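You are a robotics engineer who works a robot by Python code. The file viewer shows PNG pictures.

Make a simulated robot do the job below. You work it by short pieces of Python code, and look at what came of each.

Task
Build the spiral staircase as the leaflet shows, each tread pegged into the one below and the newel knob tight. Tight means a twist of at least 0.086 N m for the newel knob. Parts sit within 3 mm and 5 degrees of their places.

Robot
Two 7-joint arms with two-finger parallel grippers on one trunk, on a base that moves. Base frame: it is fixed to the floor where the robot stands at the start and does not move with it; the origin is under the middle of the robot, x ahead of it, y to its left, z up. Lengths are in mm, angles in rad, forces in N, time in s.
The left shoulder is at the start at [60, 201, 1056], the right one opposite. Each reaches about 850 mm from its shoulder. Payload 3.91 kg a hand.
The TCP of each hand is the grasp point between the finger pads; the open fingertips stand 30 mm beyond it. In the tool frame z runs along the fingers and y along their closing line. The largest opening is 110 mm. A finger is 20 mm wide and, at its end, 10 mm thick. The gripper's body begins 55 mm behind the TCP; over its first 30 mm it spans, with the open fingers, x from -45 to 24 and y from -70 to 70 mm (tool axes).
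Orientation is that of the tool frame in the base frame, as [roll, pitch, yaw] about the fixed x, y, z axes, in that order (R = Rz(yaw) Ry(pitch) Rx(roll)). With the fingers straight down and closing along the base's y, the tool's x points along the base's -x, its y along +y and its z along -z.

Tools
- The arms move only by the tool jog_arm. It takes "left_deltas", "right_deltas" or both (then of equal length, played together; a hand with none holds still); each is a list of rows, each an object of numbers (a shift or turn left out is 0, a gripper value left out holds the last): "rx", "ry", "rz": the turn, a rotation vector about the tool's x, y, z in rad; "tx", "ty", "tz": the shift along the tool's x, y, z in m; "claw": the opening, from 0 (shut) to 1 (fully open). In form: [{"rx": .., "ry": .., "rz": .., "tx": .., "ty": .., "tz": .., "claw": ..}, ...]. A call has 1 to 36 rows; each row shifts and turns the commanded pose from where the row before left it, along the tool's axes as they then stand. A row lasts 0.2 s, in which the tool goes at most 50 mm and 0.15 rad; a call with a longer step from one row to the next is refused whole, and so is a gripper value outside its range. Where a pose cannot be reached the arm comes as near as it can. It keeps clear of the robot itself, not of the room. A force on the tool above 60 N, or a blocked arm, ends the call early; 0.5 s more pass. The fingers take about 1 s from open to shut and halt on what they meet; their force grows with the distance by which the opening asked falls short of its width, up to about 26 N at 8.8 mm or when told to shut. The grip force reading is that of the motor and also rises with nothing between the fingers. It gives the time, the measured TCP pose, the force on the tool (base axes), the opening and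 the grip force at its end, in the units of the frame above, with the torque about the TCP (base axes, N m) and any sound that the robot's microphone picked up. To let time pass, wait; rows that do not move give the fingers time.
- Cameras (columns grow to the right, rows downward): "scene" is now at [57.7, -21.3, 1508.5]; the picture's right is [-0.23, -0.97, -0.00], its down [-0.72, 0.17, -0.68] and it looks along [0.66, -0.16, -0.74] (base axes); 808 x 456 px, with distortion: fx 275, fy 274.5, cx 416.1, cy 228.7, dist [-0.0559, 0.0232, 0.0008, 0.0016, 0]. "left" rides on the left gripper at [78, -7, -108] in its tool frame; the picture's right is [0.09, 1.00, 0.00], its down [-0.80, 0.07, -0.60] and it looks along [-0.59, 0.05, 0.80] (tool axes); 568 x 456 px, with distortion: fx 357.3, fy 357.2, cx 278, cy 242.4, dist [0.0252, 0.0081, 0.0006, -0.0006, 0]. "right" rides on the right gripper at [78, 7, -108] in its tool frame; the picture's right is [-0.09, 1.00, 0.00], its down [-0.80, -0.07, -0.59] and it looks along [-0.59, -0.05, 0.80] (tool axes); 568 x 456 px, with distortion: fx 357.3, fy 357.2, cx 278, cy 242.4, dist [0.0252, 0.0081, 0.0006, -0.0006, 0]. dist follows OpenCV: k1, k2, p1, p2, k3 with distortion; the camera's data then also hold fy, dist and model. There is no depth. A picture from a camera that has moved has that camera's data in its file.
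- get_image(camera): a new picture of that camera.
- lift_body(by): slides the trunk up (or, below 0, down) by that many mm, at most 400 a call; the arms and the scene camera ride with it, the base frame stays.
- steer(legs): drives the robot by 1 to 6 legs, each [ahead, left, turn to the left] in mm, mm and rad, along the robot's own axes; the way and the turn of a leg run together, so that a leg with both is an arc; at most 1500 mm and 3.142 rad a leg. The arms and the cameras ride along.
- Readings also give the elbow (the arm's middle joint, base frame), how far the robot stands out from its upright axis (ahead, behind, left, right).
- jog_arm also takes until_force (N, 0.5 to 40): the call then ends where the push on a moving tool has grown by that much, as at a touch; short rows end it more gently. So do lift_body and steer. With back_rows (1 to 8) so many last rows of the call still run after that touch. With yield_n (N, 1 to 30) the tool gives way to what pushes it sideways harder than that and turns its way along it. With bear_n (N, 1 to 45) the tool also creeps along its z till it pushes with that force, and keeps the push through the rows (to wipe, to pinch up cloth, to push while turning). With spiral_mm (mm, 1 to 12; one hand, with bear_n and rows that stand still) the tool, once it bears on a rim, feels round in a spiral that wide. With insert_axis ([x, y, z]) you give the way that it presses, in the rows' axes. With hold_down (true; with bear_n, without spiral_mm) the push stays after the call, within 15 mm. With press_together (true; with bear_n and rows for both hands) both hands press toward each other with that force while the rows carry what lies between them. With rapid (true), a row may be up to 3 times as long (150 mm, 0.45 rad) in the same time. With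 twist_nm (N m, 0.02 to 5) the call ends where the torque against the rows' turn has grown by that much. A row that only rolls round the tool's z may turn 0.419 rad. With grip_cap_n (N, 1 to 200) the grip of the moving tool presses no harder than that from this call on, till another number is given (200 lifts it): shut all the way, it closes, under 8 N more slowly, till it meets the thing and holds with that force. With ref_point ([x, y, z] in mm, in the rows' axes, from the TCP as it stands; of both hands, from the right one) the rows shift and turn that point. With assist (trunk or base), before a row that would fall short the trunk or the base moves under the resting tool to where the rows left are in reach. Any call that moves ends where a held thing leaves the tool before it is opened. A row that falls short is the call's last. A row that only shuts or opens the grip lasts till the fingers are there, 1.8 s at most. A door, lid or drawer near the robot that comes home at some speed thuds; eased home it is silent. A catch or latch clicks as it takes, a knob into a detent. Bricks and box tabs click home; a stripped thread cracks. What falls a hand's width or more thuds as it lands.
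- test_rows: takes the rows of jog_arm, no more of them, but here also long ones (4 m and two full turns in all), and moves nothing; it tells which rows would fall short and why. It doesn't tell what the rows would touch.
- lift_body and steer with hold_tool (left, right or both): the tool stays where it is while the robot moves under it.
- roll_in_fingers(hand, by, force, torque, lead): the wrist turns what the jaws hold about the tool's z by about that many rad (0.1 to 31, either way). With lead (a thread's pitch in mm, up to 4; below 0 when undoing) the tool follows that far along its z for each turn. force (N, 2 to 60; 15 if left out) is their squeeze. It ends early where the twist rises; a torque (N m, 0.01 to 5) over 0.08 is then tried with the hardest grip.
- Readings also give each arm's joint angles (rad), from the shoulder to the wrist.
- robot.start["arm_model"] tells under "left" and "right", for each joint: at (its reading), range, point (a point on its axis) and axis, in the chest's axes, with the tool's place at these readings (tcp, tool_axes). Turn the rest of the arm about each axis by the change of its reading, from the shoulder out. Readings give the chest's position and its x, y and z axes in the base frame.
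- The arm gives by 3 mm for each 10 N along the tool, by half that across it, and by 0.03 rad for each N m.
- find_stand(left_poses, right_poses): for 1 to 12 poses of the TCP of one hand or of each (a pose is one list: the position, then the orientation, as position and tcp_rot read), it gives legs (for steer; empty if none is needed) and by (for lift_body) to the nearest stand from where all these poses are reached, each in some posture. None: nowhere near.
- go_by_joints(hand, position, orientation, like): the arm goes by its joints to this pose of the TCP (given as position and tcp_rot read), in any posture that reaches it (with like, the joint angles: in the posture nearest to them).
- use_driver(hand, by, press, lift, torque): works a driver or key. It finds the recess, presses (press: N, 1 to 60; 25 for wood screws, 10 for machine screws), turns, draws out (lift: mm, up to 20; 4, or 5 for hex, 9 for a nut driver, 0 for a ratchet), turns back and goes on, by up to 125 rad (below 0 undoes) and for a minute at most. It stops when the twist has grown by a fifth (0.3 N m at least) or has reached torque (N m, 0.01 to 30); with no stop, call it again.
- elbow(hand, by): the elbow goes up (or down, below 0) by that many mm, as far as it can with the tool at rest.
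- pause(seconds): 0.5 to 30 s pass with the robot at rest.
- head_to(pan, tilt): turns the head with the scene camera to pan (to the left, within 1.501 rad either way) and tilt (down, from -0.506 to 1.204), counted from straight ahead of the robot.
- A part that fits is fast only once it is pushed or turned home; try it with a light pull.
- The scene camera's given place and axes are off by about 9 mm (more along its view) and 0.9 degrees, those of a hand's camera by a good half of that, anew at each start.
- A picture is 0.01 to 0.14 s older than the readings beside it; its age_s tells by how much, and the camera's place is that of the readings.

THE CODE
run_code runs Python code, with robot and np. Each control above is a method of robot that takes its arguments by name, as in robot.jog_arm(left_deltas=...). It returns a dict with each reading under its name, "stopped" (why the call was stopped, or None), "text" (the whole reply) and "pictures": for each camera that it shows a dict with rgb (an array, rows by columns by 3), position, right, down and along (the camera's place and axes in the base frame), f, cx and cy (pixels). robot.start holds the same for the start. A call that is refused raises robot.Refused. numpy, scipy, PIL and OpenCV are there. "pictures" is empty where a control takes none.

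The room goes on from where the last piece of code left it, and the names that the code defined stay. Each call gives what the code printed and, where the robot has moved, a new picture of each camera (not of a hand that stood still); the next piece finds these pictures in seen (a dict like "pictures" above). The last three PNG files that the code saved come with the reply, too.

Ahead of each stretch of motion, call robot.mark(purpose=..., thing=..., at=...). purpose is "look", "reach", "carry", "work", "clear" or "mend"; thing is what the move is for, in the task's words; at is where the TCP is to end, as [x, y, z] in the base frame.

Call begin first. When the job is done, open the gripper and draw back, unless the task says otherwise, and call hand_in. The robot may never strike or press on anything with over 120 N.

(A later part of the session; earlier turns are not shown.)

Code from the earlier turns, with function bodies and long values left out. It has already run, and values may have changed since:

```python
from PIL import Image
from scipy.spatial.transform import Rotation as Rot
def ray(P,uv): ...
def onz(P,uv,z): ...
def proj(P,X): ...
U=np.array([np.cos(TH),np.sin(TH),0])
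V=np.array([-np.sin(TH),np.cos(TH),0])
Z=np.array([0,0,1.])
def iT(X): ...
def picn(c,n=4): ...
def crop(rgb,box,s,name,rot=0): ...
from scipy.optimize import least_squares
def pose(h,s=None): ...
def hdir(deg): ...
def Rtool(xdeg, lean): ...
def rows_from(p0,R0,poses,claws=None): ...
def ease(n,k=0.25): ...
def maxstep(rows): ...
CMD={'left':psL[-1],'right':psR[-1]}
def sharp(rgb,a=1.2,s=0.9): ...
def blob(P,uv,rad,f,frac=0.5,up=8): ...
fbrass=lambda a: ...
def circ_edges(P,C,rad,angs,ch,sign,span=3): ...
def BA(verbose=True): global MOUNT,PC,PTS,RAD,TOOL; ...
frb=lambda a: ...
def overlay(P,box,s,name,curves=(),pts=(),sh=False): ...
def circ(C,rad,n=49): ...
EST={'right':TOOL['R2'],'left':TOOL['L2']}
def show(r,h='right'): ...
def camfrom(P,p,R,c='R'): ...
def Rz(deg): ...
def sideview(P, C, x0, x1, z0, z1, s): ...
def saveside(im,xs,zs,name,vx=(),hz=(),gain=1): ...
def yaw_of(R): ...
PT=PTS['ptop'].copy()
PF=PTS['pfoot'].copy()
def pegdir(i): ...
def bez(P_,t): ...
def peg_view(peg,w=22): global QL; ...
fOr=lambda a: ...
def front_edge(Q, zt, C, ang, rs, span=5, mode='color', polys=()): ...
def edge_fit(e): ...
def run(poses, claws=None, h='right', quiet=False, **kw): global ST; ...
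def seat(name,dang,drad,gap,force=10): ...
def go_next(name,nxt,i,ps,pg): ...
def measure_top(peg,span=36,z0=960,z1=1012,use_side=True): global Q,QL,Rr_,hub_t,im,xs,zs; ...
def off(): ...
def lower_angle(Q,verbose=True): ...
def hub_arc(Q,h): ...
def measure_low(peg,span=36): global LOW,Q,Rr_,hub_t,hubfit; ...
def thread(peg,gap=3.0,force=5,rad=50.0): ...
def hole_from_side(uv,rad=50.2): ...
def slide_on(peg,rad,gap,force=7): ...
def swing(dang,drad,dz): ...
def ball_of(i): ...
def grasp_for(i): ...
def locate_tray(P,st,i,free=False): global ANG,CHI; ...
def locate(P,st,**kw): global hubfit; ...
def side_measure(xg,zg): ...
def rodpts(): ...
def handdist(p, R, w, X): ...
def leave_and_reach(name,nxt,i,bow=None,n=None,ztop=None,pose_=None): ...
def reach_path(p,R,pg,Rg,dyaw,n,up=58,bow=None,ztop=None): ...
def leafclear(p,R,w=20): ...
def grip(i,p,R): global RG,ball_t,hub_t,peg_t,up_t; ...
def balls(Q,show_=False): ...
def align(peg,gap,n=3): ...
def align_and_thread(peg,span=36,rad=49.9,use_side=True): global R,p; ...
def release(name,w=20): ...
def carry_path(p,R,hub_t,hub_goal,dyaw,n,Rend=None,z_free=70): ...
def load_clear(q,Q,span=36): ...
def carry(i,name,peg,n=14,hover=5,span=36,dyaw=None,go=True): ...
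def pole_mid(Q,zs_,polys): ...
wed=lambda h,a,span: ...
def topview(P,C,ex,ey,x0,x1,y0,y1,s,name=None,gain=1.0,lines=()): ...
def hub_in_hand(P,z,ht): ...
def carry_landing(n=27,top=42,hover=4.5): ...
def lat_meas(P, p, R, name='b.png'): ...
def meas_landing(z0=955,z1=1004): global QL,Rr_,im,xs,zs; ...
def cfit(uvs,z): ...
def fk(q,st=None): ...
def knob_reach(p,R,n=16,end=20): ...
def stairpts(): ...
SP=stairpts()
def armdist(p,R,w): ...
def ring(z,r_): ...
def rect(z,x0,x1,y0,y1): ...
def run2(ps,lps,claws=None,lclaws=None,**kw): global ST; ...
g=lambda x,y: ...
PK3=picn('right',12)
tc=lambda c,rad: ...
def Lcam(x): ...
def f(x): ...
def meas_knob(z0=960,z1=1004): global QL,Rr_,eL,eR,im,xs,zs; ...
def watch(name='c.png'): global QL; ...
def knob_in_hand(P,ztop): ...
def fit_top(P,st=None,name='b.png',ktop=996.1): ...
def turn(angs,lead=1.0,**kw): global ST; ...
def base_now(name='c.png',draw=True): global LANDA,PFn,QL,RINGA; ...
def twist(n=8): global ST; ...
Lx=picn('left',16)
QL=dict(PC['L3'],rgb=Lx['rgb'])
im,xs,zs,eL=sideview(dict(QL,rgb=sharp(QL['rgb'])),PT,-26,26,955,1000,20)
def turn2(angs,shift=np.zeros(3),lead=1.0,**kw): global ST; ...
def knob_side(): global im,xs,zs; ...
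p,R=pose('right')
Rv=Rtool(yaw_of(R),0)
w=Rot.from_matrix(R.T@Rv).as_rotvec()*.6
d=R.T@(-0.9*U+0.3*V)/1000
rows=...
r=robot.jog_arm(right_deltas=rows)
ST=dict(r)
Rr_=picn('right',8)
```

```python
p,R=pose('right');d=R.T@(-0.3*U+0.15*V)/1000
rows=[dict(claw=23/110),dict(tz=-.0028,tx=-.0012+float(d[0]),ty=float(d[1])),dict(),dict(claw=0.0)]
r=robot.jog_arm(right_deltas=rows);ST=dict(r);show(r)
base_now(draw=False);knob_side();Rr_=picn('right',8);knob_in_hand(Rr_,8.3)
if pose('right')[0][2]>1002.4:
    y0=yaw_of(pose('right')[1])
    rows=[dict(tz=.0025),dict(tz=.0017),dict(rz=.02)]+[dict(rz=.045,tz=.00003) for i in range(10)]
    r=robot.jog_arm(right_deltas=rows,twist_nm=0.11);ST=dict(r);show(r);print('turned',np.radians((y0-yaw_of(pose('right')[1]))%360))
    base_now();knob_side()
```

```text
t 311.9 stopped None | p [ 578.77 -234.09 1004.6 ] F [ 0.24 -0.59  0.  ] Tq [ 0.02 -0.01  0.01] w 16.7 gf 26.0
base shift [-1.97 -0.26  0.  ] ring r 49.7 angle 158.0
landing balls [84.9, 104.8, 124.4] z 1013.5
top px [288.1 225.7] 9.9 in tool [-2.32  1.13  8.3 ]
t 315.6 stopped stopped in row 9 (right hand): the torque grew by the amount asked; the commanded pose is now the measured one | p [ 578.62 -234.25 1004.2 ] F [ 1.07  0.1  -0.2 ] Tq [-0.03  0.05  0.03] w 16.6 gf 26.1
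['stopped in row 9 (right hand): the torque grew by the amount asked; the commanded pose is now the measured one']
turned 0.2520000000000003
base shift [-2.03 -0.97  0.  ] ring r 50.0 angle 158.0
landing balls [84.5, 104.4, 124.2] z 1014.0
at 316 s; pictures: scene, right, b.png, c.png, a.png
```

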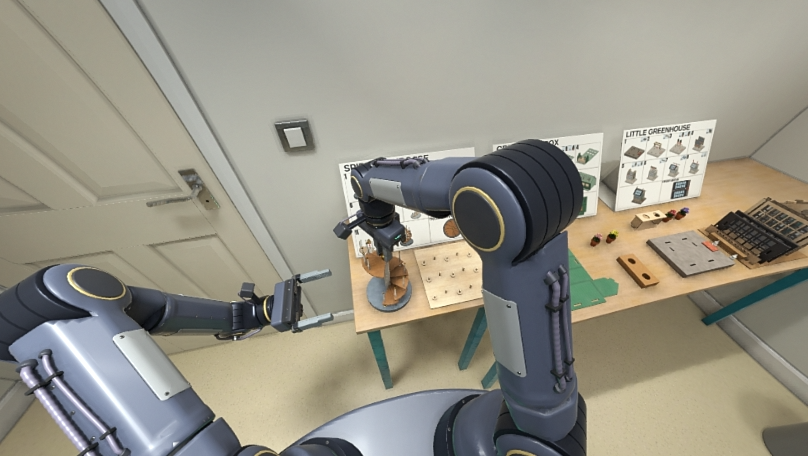

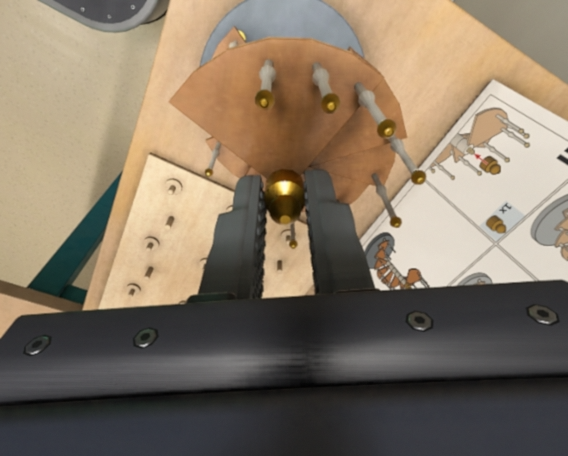

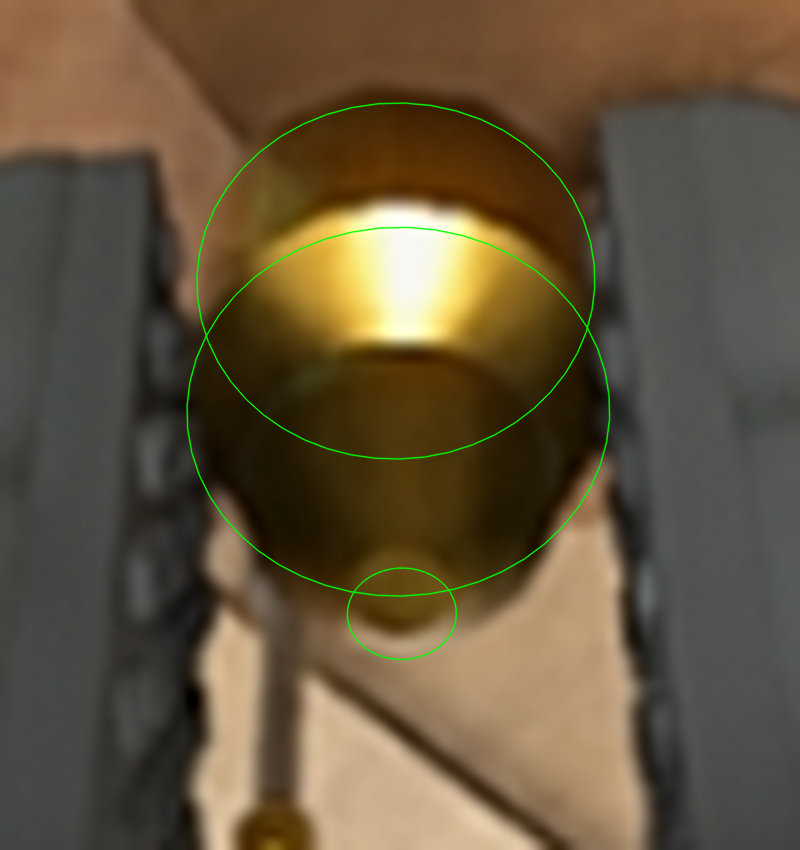

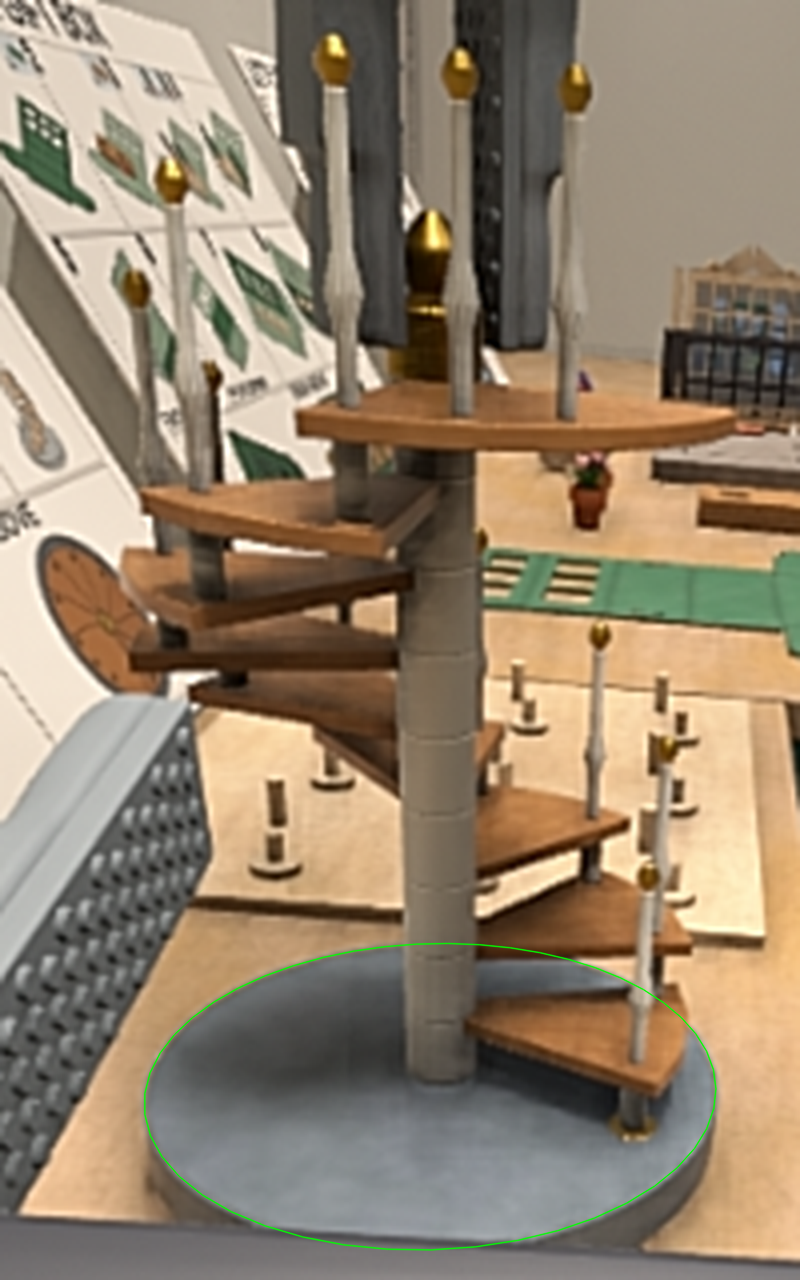

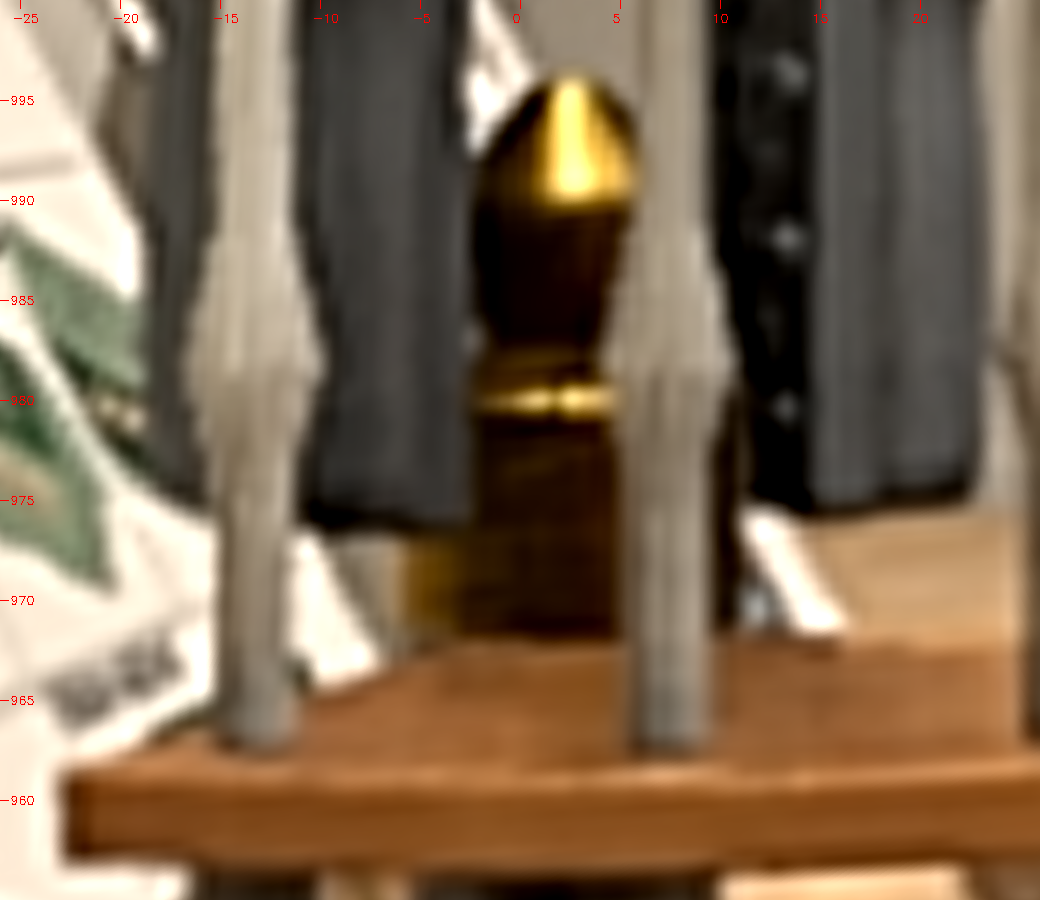

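```python
y0=yaw_of(pose('right')[1])
rows=[dict(tz=.003),dict(tz=.002),dict(rz=.02)]+[dict(rz=.04,tz=.00003) for i in range(9)]
r=robot.jog_arm(right_deltas=rows,twist_nm=0.135);ST=dict(r);show(r);print('turned',np.radians((y0-yaw_of(pose('right')[1]))%360))
base_now();knob_side()
```

```text
t 320.0 stopped None | p [ 578.67 -234.79 1002.1 ] F [-0.32 -2.51  4.8 ] Tq [-0.07 -0.05  0.04] w 17.0 gf 26.0
turned 0.3799999999999997
base shift [-2.05  0.23  0.  ] ring r 49.7 angle 157.5
landing balls [83.8, 103.6, 123.3] z 1013.2
at 320 s; pictures: scene, right, c.png, a.png
```

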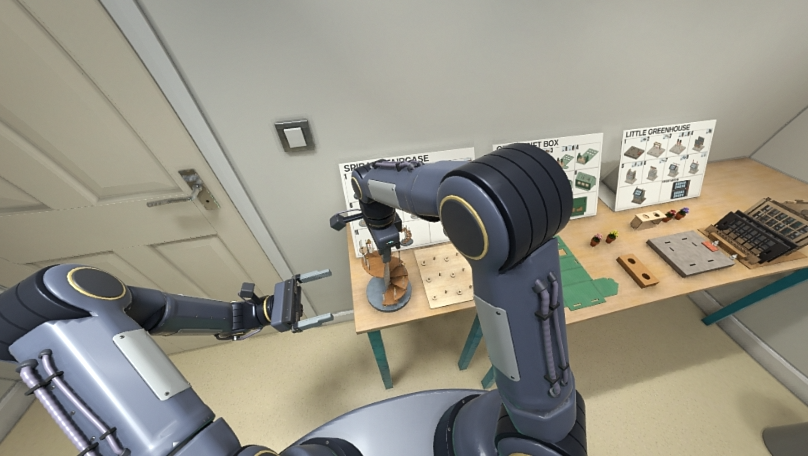

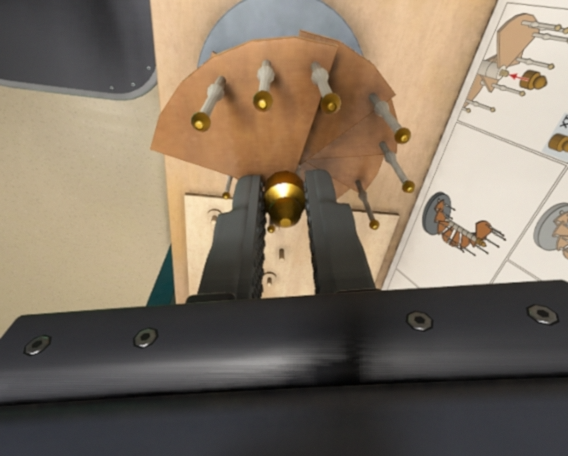

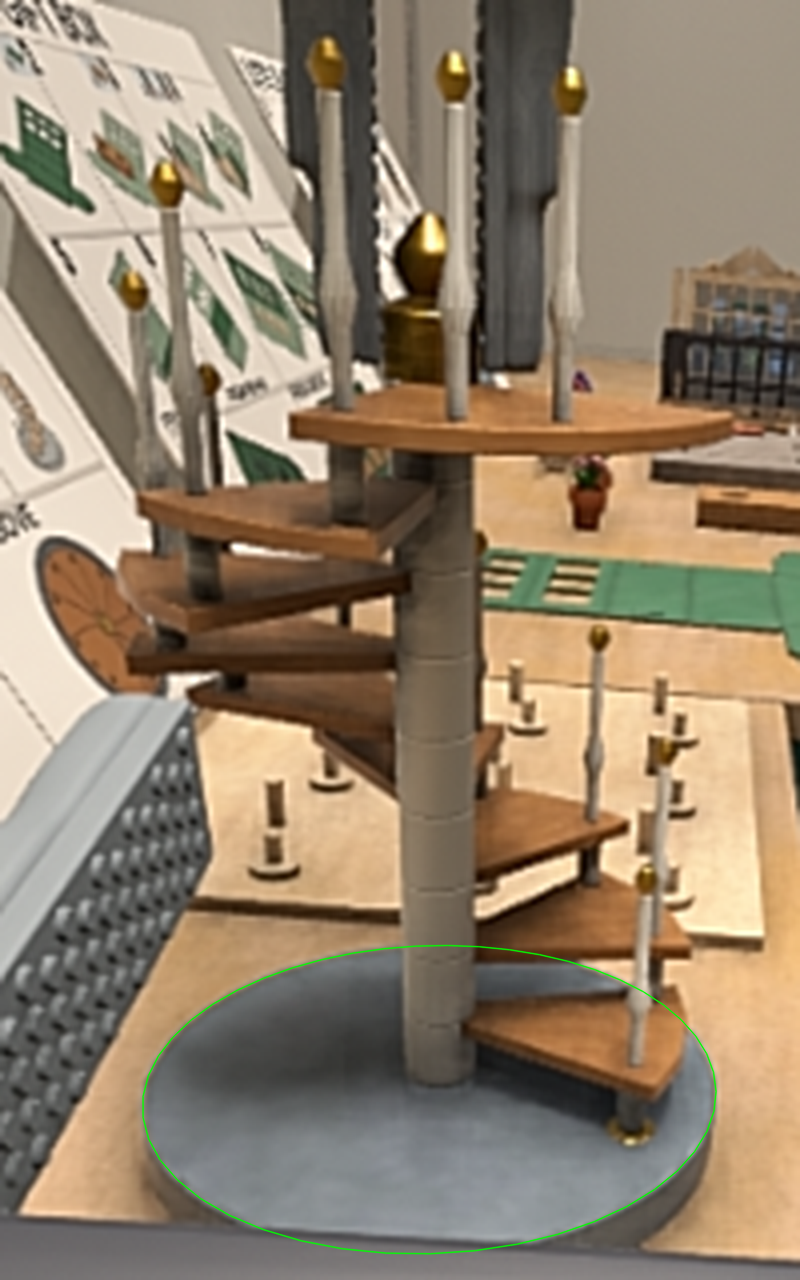

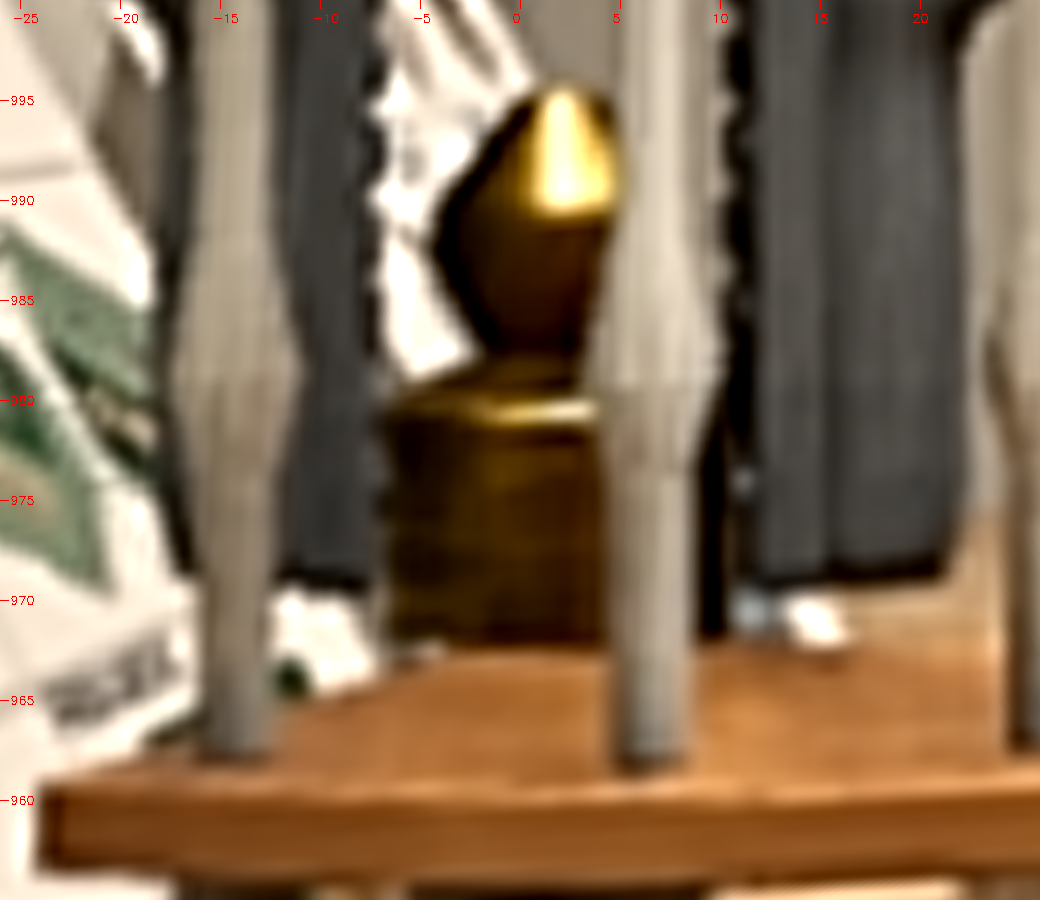

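```python
def knob_flat(P,zf,name,gain=1.0):
    Q=camfrom(P,np.zeros(3),np.eye(3));rgb=np.clip((sharp(P['rgb']).clip(0,255)/255)**.6*300,0,255)
    im_,xs_,ys_=topview(dict(Q,rgb=rgb),np.array([0,0,zf]),np.array([1.,0,0]),np.array([0,1.,0]),-4,13,-12,12,36);return im_
Rn=picn('right',24)
a=knob_flat(Rr_,36.2,None);b=knob_flat(Rn,33.0,None);c=knob_flat(PK3,34.8,None)
Image.fromarray(np.clip(np.vstack([a,b]),0,255).astype(np.uint8)).save('a.png')
Lx=picn('left',32);QL=dict(PC['L3'],rgb=Lx['rgb'])
im,xs,zs,eL=sideview(dict(QL,rgb=np.clip((sharp(QL['rgb']).clip(0,255)/255)**.5*330,0,255)),PT,-12,16,962,986,36);saveside(im,xs,zs,'b.png')
```

```text
at 320 s; pictures: a.png, b.png
```

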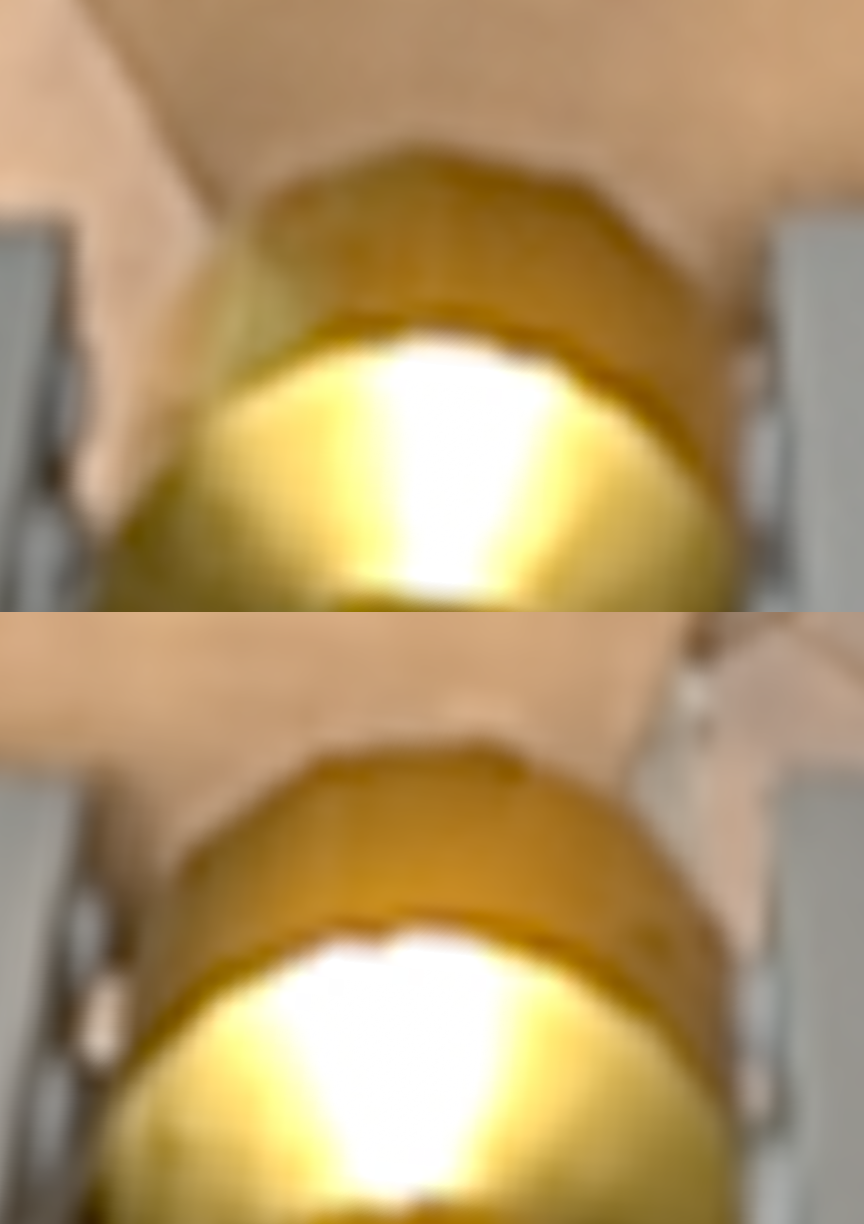

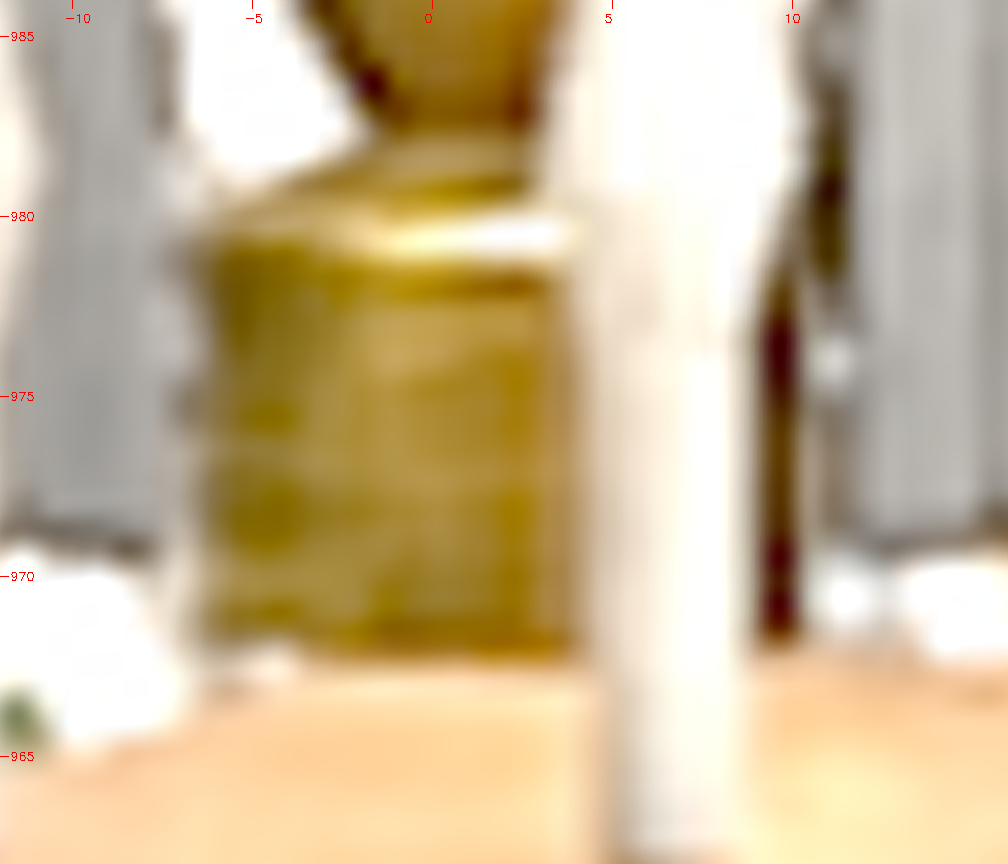

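```python
y0=yaw_of(pose('right')[1]);p,R=pose('right');d=R.T@(-0.5*V)/1000
rows=[dict(rz=.02,tx=float(d[0]),ty=float(d[1]),tz=.0004)]+[dict(rz=.04) for i in range(6)]
r=robot.jog_arm(right_deltas=rows,twist_nm=0.11);ST=dict(r);show(r);print('turned',np.radians((y0-yaw_of(pose('right')[1]))%360))
base_now();knob_side()
Rn2=picn('right',24);Image.fromarray(np.clip(np.vstack([knob_flat(Rn,33.0,None),knob_flat(Rn2,32.6,None)]),0,255).astype(np.uint8)).save('b.png')
```

```text
t 321.6 stopped None | p [ 578.75 -233.46  999.4 ] F [-0.55 -0.46  2.5 ] Tq [ 0.01 -0.07  0.06] w 16.4 gf 26.0
turned 0.2520000000000003
base shift [-2.07  0.1   0.  ] ring r 49.7 angle 157.7
landing balls [83.9, 103.8, 123.4] z 1013.4
at 322 s; pictures: scene, right, c.png, a.png, b.png
```

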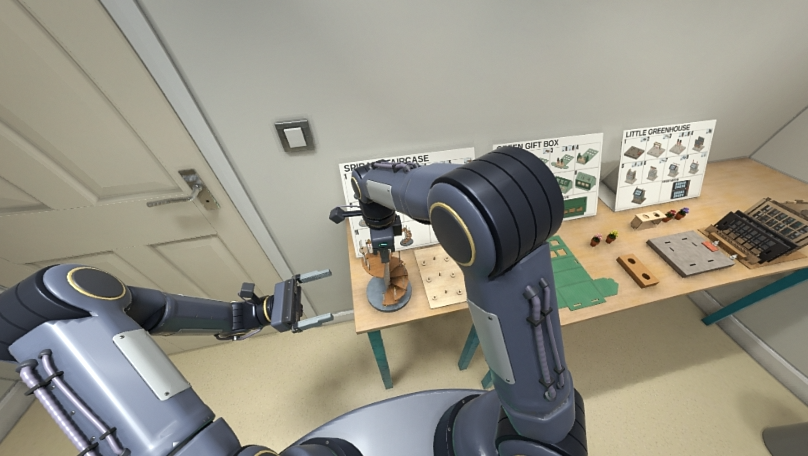

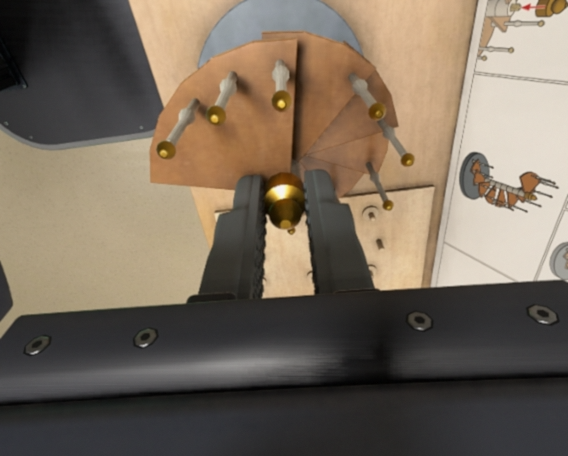

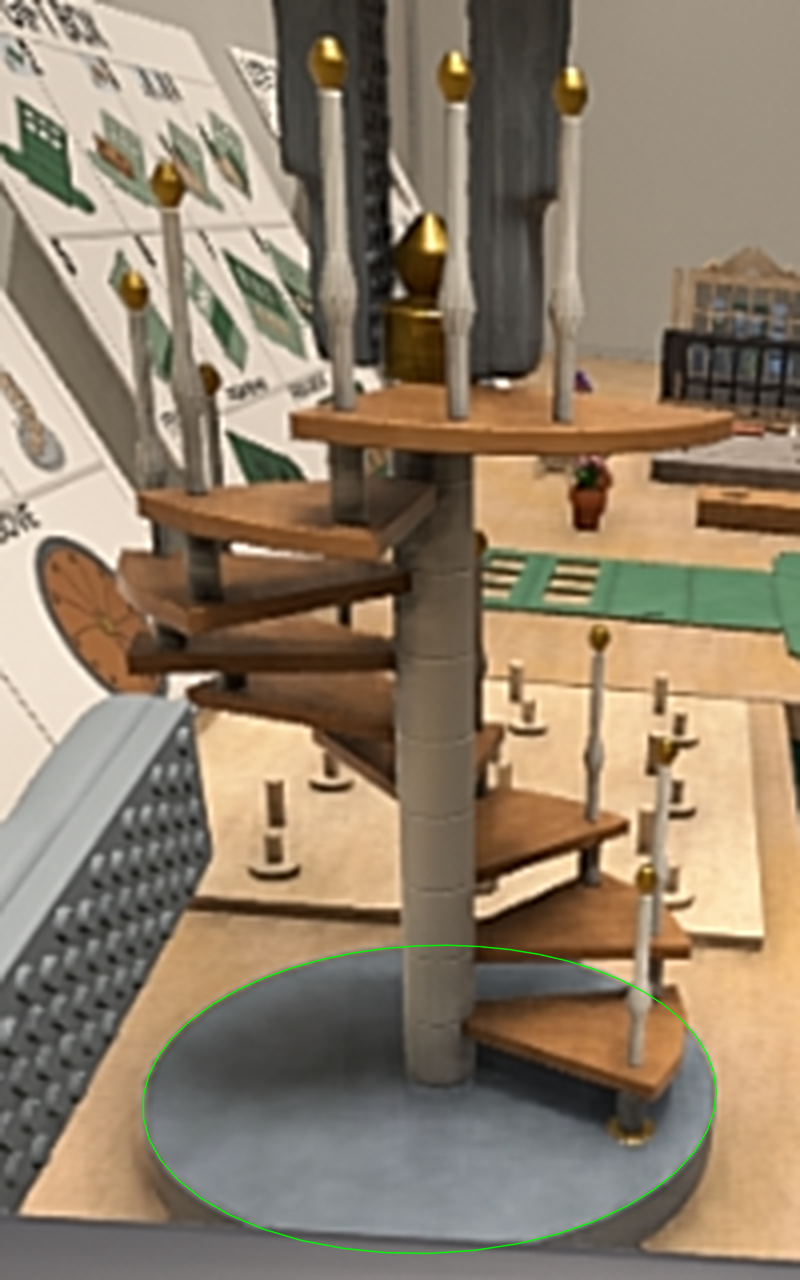

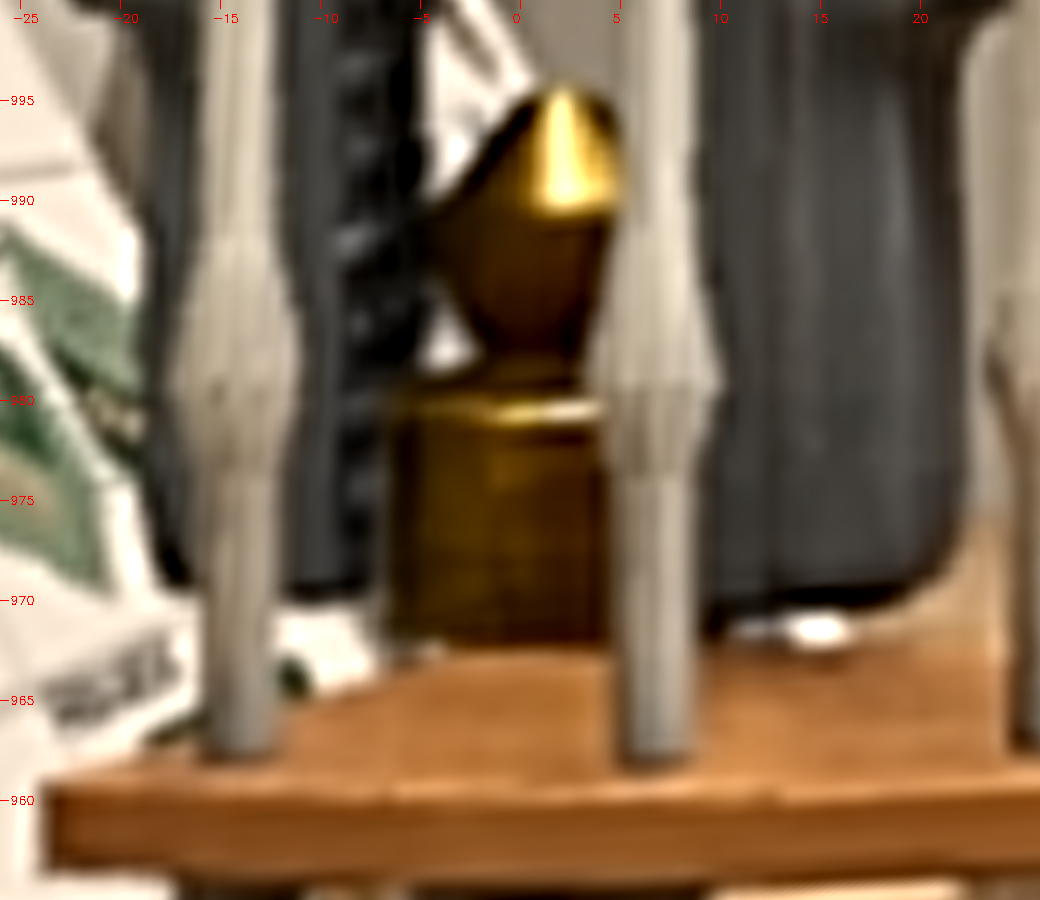

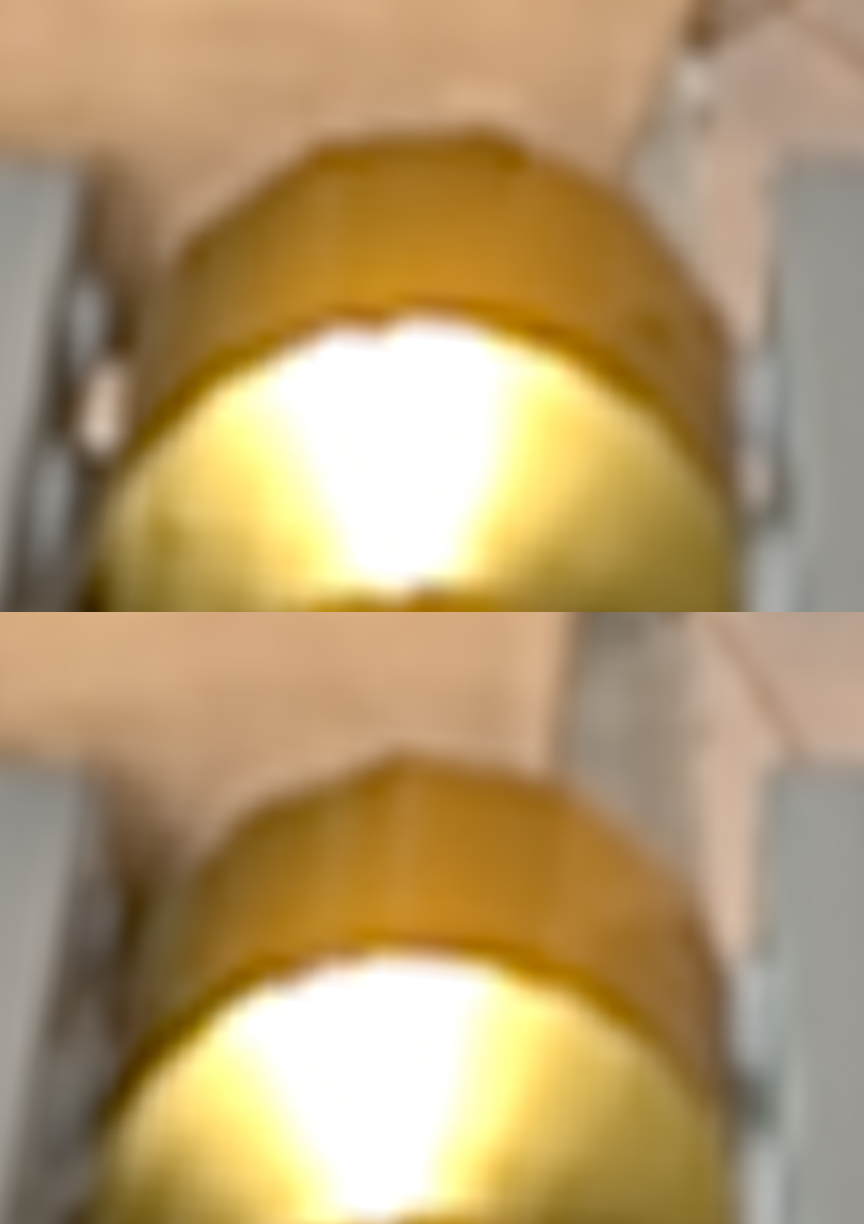

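```python
p,R=pose('right');y0=yaw_of(R);goal=PFn*[1,1,0]+hdir(238)*175+Z*1085;dy=118
ps=[(p+Z*1.5,R),(p+Z*1.5,R),(p+Z*9,R),(p+Z*28,R),(p+Z*52,R)];cl=[None,30/110,None,None,None]
ctl=[p+Z*52,p+Z*100,np.r_[(p[:2]+goal[:2])/2,1100],goal,goal];n=16;ss=ease(n,.15)
for i in range(1,n+1): ps.append((bez(ctl,i/n),Rz(dy*ss[i-1])@R));cl.append(1.0 if i==4 else None)
rows=rows_from(p,R,ps,cl);print(maxstep(rows),len(rows))
SP2=(SP-PF)@Rz(-4.5).T+PFn;SP=SP2
print([round(armdist(q,Q,30 if i<8 else 110)) for i,(q,Q) in enumerate(ps)])
t=robot.test_rows(right_deltas=rows)['text'];print(t)
if t.startswith('every row') and maxstep(rows)[1]<.15:
    robot.mark(purpose='clear',thing='newel knob',at=[float(x) for x in goal])
    r=robot.jog_arm(right_deltas=rows);ST=dict(r);show(r);print(r['right_joint angles'])
    base_now();C=fit_top(picn('right',12)) if False else None
    Rf=picn('right',16);crop(sharp(Rf['rgb']),(170,90,400,320),5,'b.png')
    S=picn('scene',16);crop(sharp(S['rgb']),(340,225,440,325),10,'a.png')
```

```text
(np.float64(23.999999999999996), np.float64(0.14435667177710151)) 21
[4, 4, 10, 24, 30, 36, 47, 59, 63, 66, 66, 70, 71, 77, 88, 100, 112, 119, 127, 134, 138]
every row is in reach
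t 326.3 stopped None | p [ 484.58 -385.67 1083.5 ] F [-0.37 -0.2   0.5 ] Tq [ 0.   -0.02  0.  ] w 110.0 gf 0.0
[-0.635, 0.119, -0.396, 1.859, -0.297, 1.269, -0.08]
base shift [-2.    0.51  0.  ] ring r 49.5 angle 157.8
landing balls [84.1, 103.9, 123.7] z 1013.3
at 326 s; pictures: scene, right, c.png, b.png, a.png
```

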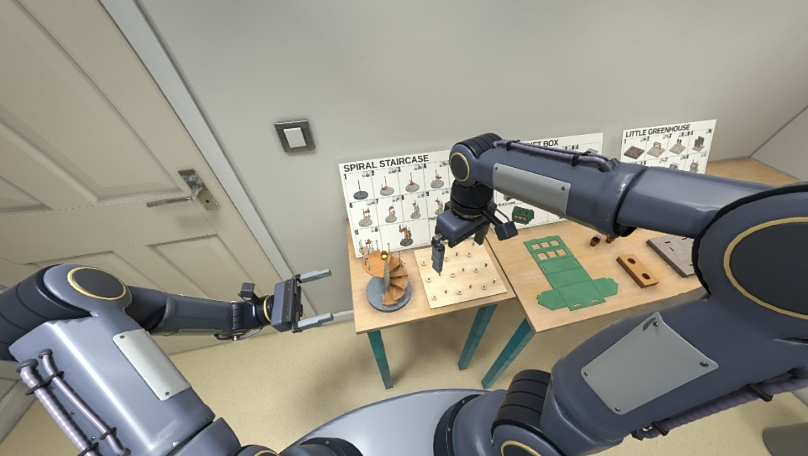

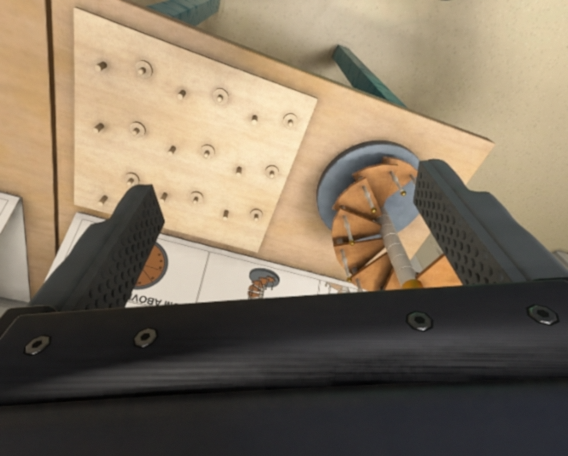

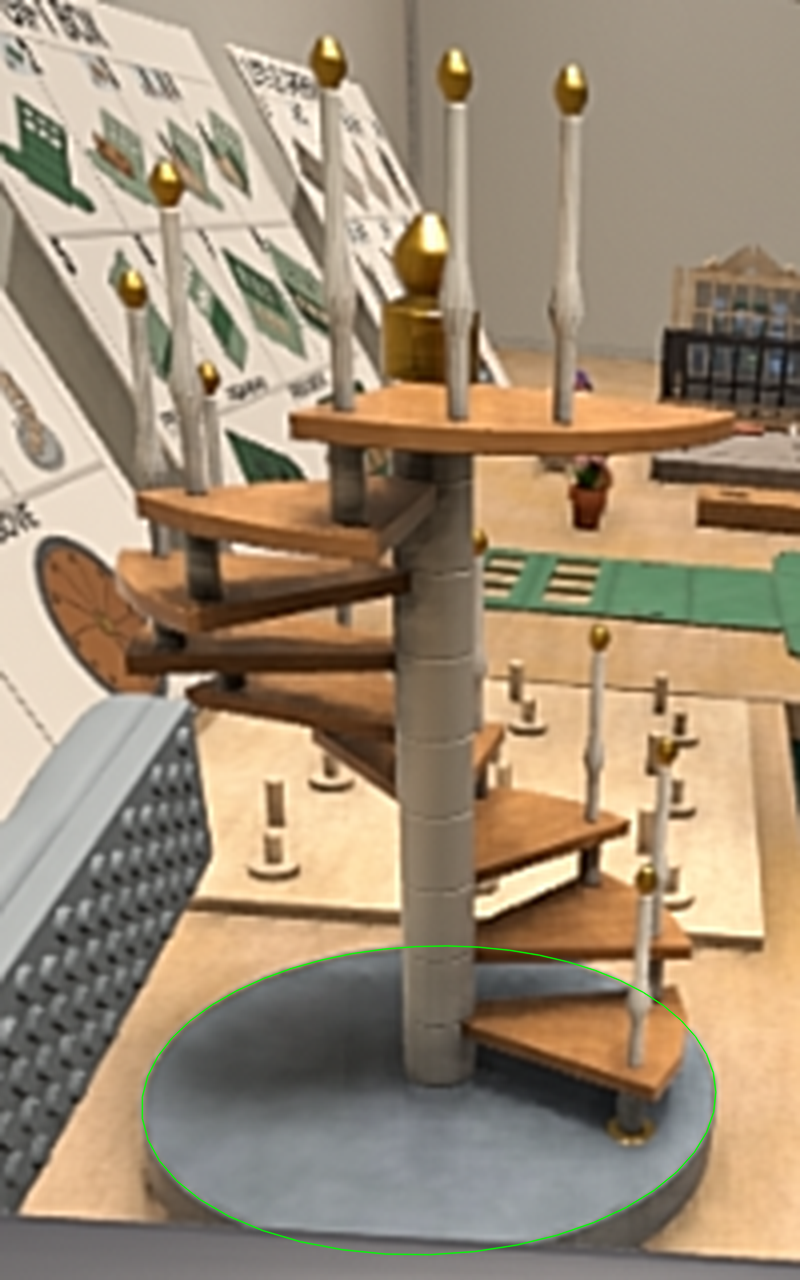

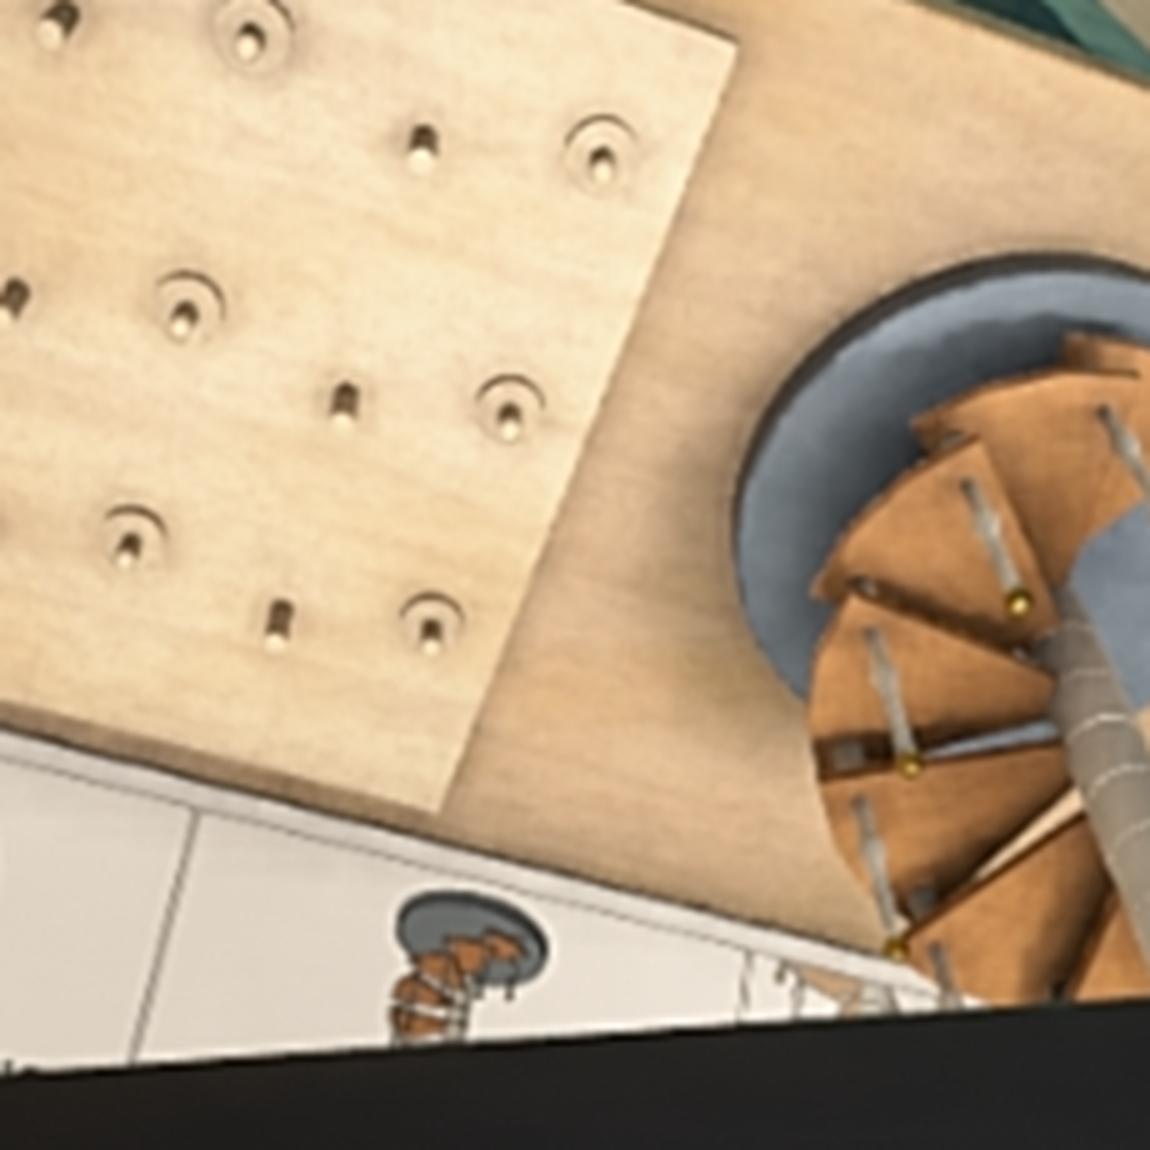

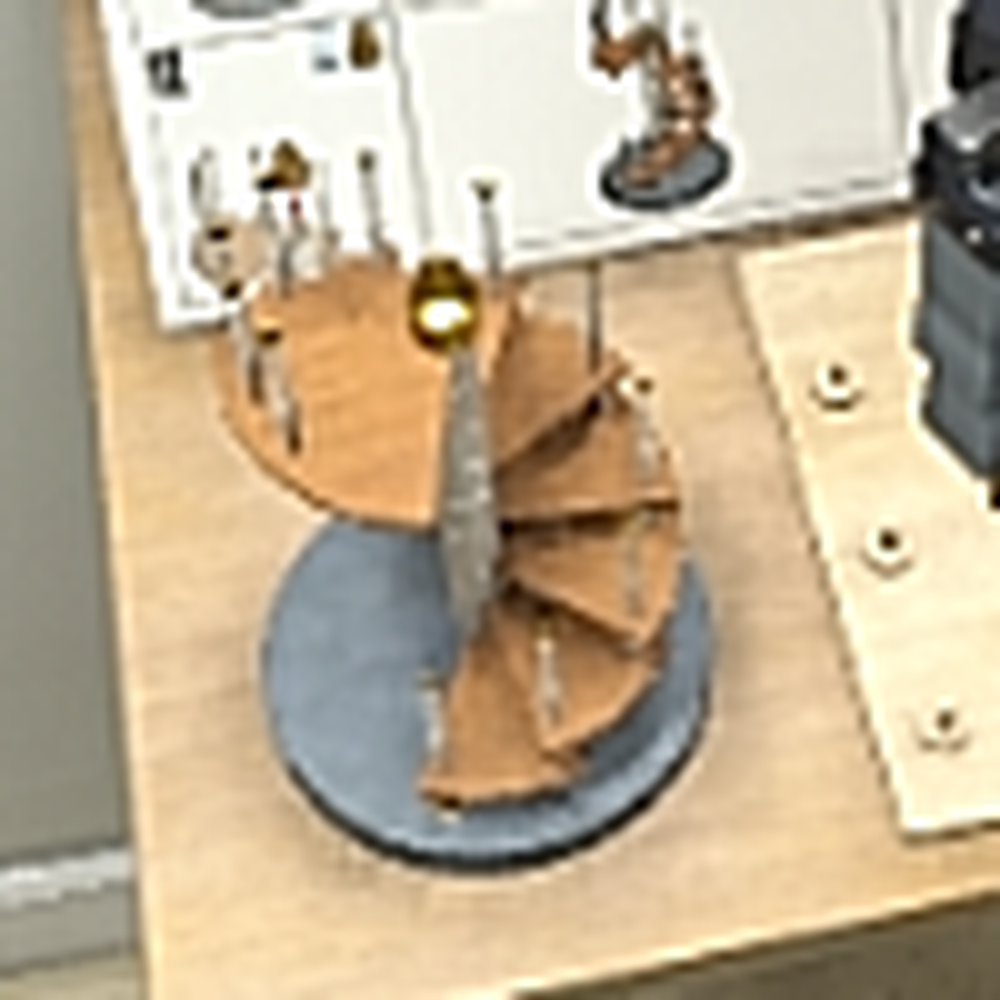

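```python
Lx=picn('left',24);QL=dict(PC['L3'],rgb=Lx['rgb']);c0=PFn-V*.4;A0=157.8
items=[(i+1,A0+36*i,815.4+17*(i+1)) for i in range(9)]+[(9,A0+288+19.8,968.4),(9,A0+288+39.6,968.4)]
def nomball(a,z): return c0*[1,1,0]+hdir(a)*50.2+Z*(z+44.8)
cur=[];pts=[]
for i,a,z in items:
    b=nomball(a,z);q=proj(QL,b)[0]
    try:
        ub,d=blob(QL,q,7 if i<7 else 9,fbrass,.55);o,dd=ray(QL,ub);e=(o+dd*((b-o)@dd))-b;pts.append(ub)
        print(i,'left view: ball off by %.1f mm sideways, %.1f up'%(e@np.cross(dd,Z)/np.linalg.norm(np.cross(dd,Z)),e[2]),'d %.1f'%d)
    except Exception as ex: print(i,ex)
    cur+= [np.array([b,b-Z*(44.8+17)]),circ(c0*[1,1,0]+Z*z,8)]
overlay(QL,(115,0,295,320),4,'a.png',cur,pts,sh=True)
p,R=pose('right');Q=camfrom(Rf,p,R)
rim=circ_edges(Q,c0,RAD,np.arange(190,300,4.),frb,1,3);X=np.array([onz(Q,q,PF[2])[:2] for q in rim])
s=least_squares(lambda c_:np.hypot(*(X-c_).T)-RAD,c0[:2],loss='cauchy',f_scale=.4);sh=np.r_[c0[:2]-s.x,0];print('right cam shift',iT(sh));Q=camfrom(Rf,p+sh,R)
pts=[]
for i,a,z in items[:5]:
    b=nomball(a,z);q=proj(Q,b)[0]
    try:
        ub,d=blob(Q,q,7,fbrass,.6);e=iT(onz(Q,ub,b[2])-c0);pts.append(ub);print(i,'right view: r %.1f, angle off %.1f'%(np.hypot(*e[:2]),(np.degrees(np.arctan2(e[1],e[0]))-a+180)%360-180),'d %.1f'%d)
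    except Exception as ex: print(i,ex)
overlay(Q,(305,130,465,300),6,'b.png',cur[::2]+[circ(c0,RAD)],pts,sh=True)
```

```text
1 left view: ball off by -0.6 mm sideways, 0.4 up d 4.4
2 left view: ball off by -0.5 mm sideways, 0.8 up d 4.5
3 left view: ball off by -1.3 mm sideways, 0.3 up d 3.9
4 left view: ball off by -1.3 mm sideways, 0.3 up d 3.2
5 left view: ball off by 1.8 mm sideways, 4.4 up d 8.2
6 left view: ball off by -0.3 mm sideways, 0.1 up d 3.6
7 left view: ball off by -0.3 mm sideways, -0.0 up d 5.2
8 left view: ball off by -0.5 mm sideways, -0.0 up d 6.3
9 left view: ball off by -1.5 mm sideways, 0.0 up d 7.0
9 left view: ball off by -1.5 mm sideways, 0.1 up d 6.9
9 left view: ball off by -1.3 mm sideways, 0.1 up d 6.5
right cam shift [0.42 2.38 0.  ]
1 right view: r 49.6, angle off 4.0 d 3.1
2 right view: r 49.2, angle off -0.4 d 3.5
3 right view: r 48.8, angle off 0.9 d 3.7
4 right view: r 50.2, angle off 3.1 d 5.2
5 right view: r 48.3, angle off 2.3 d 3.8
at 326 s; pictures: a.png, b.png
```

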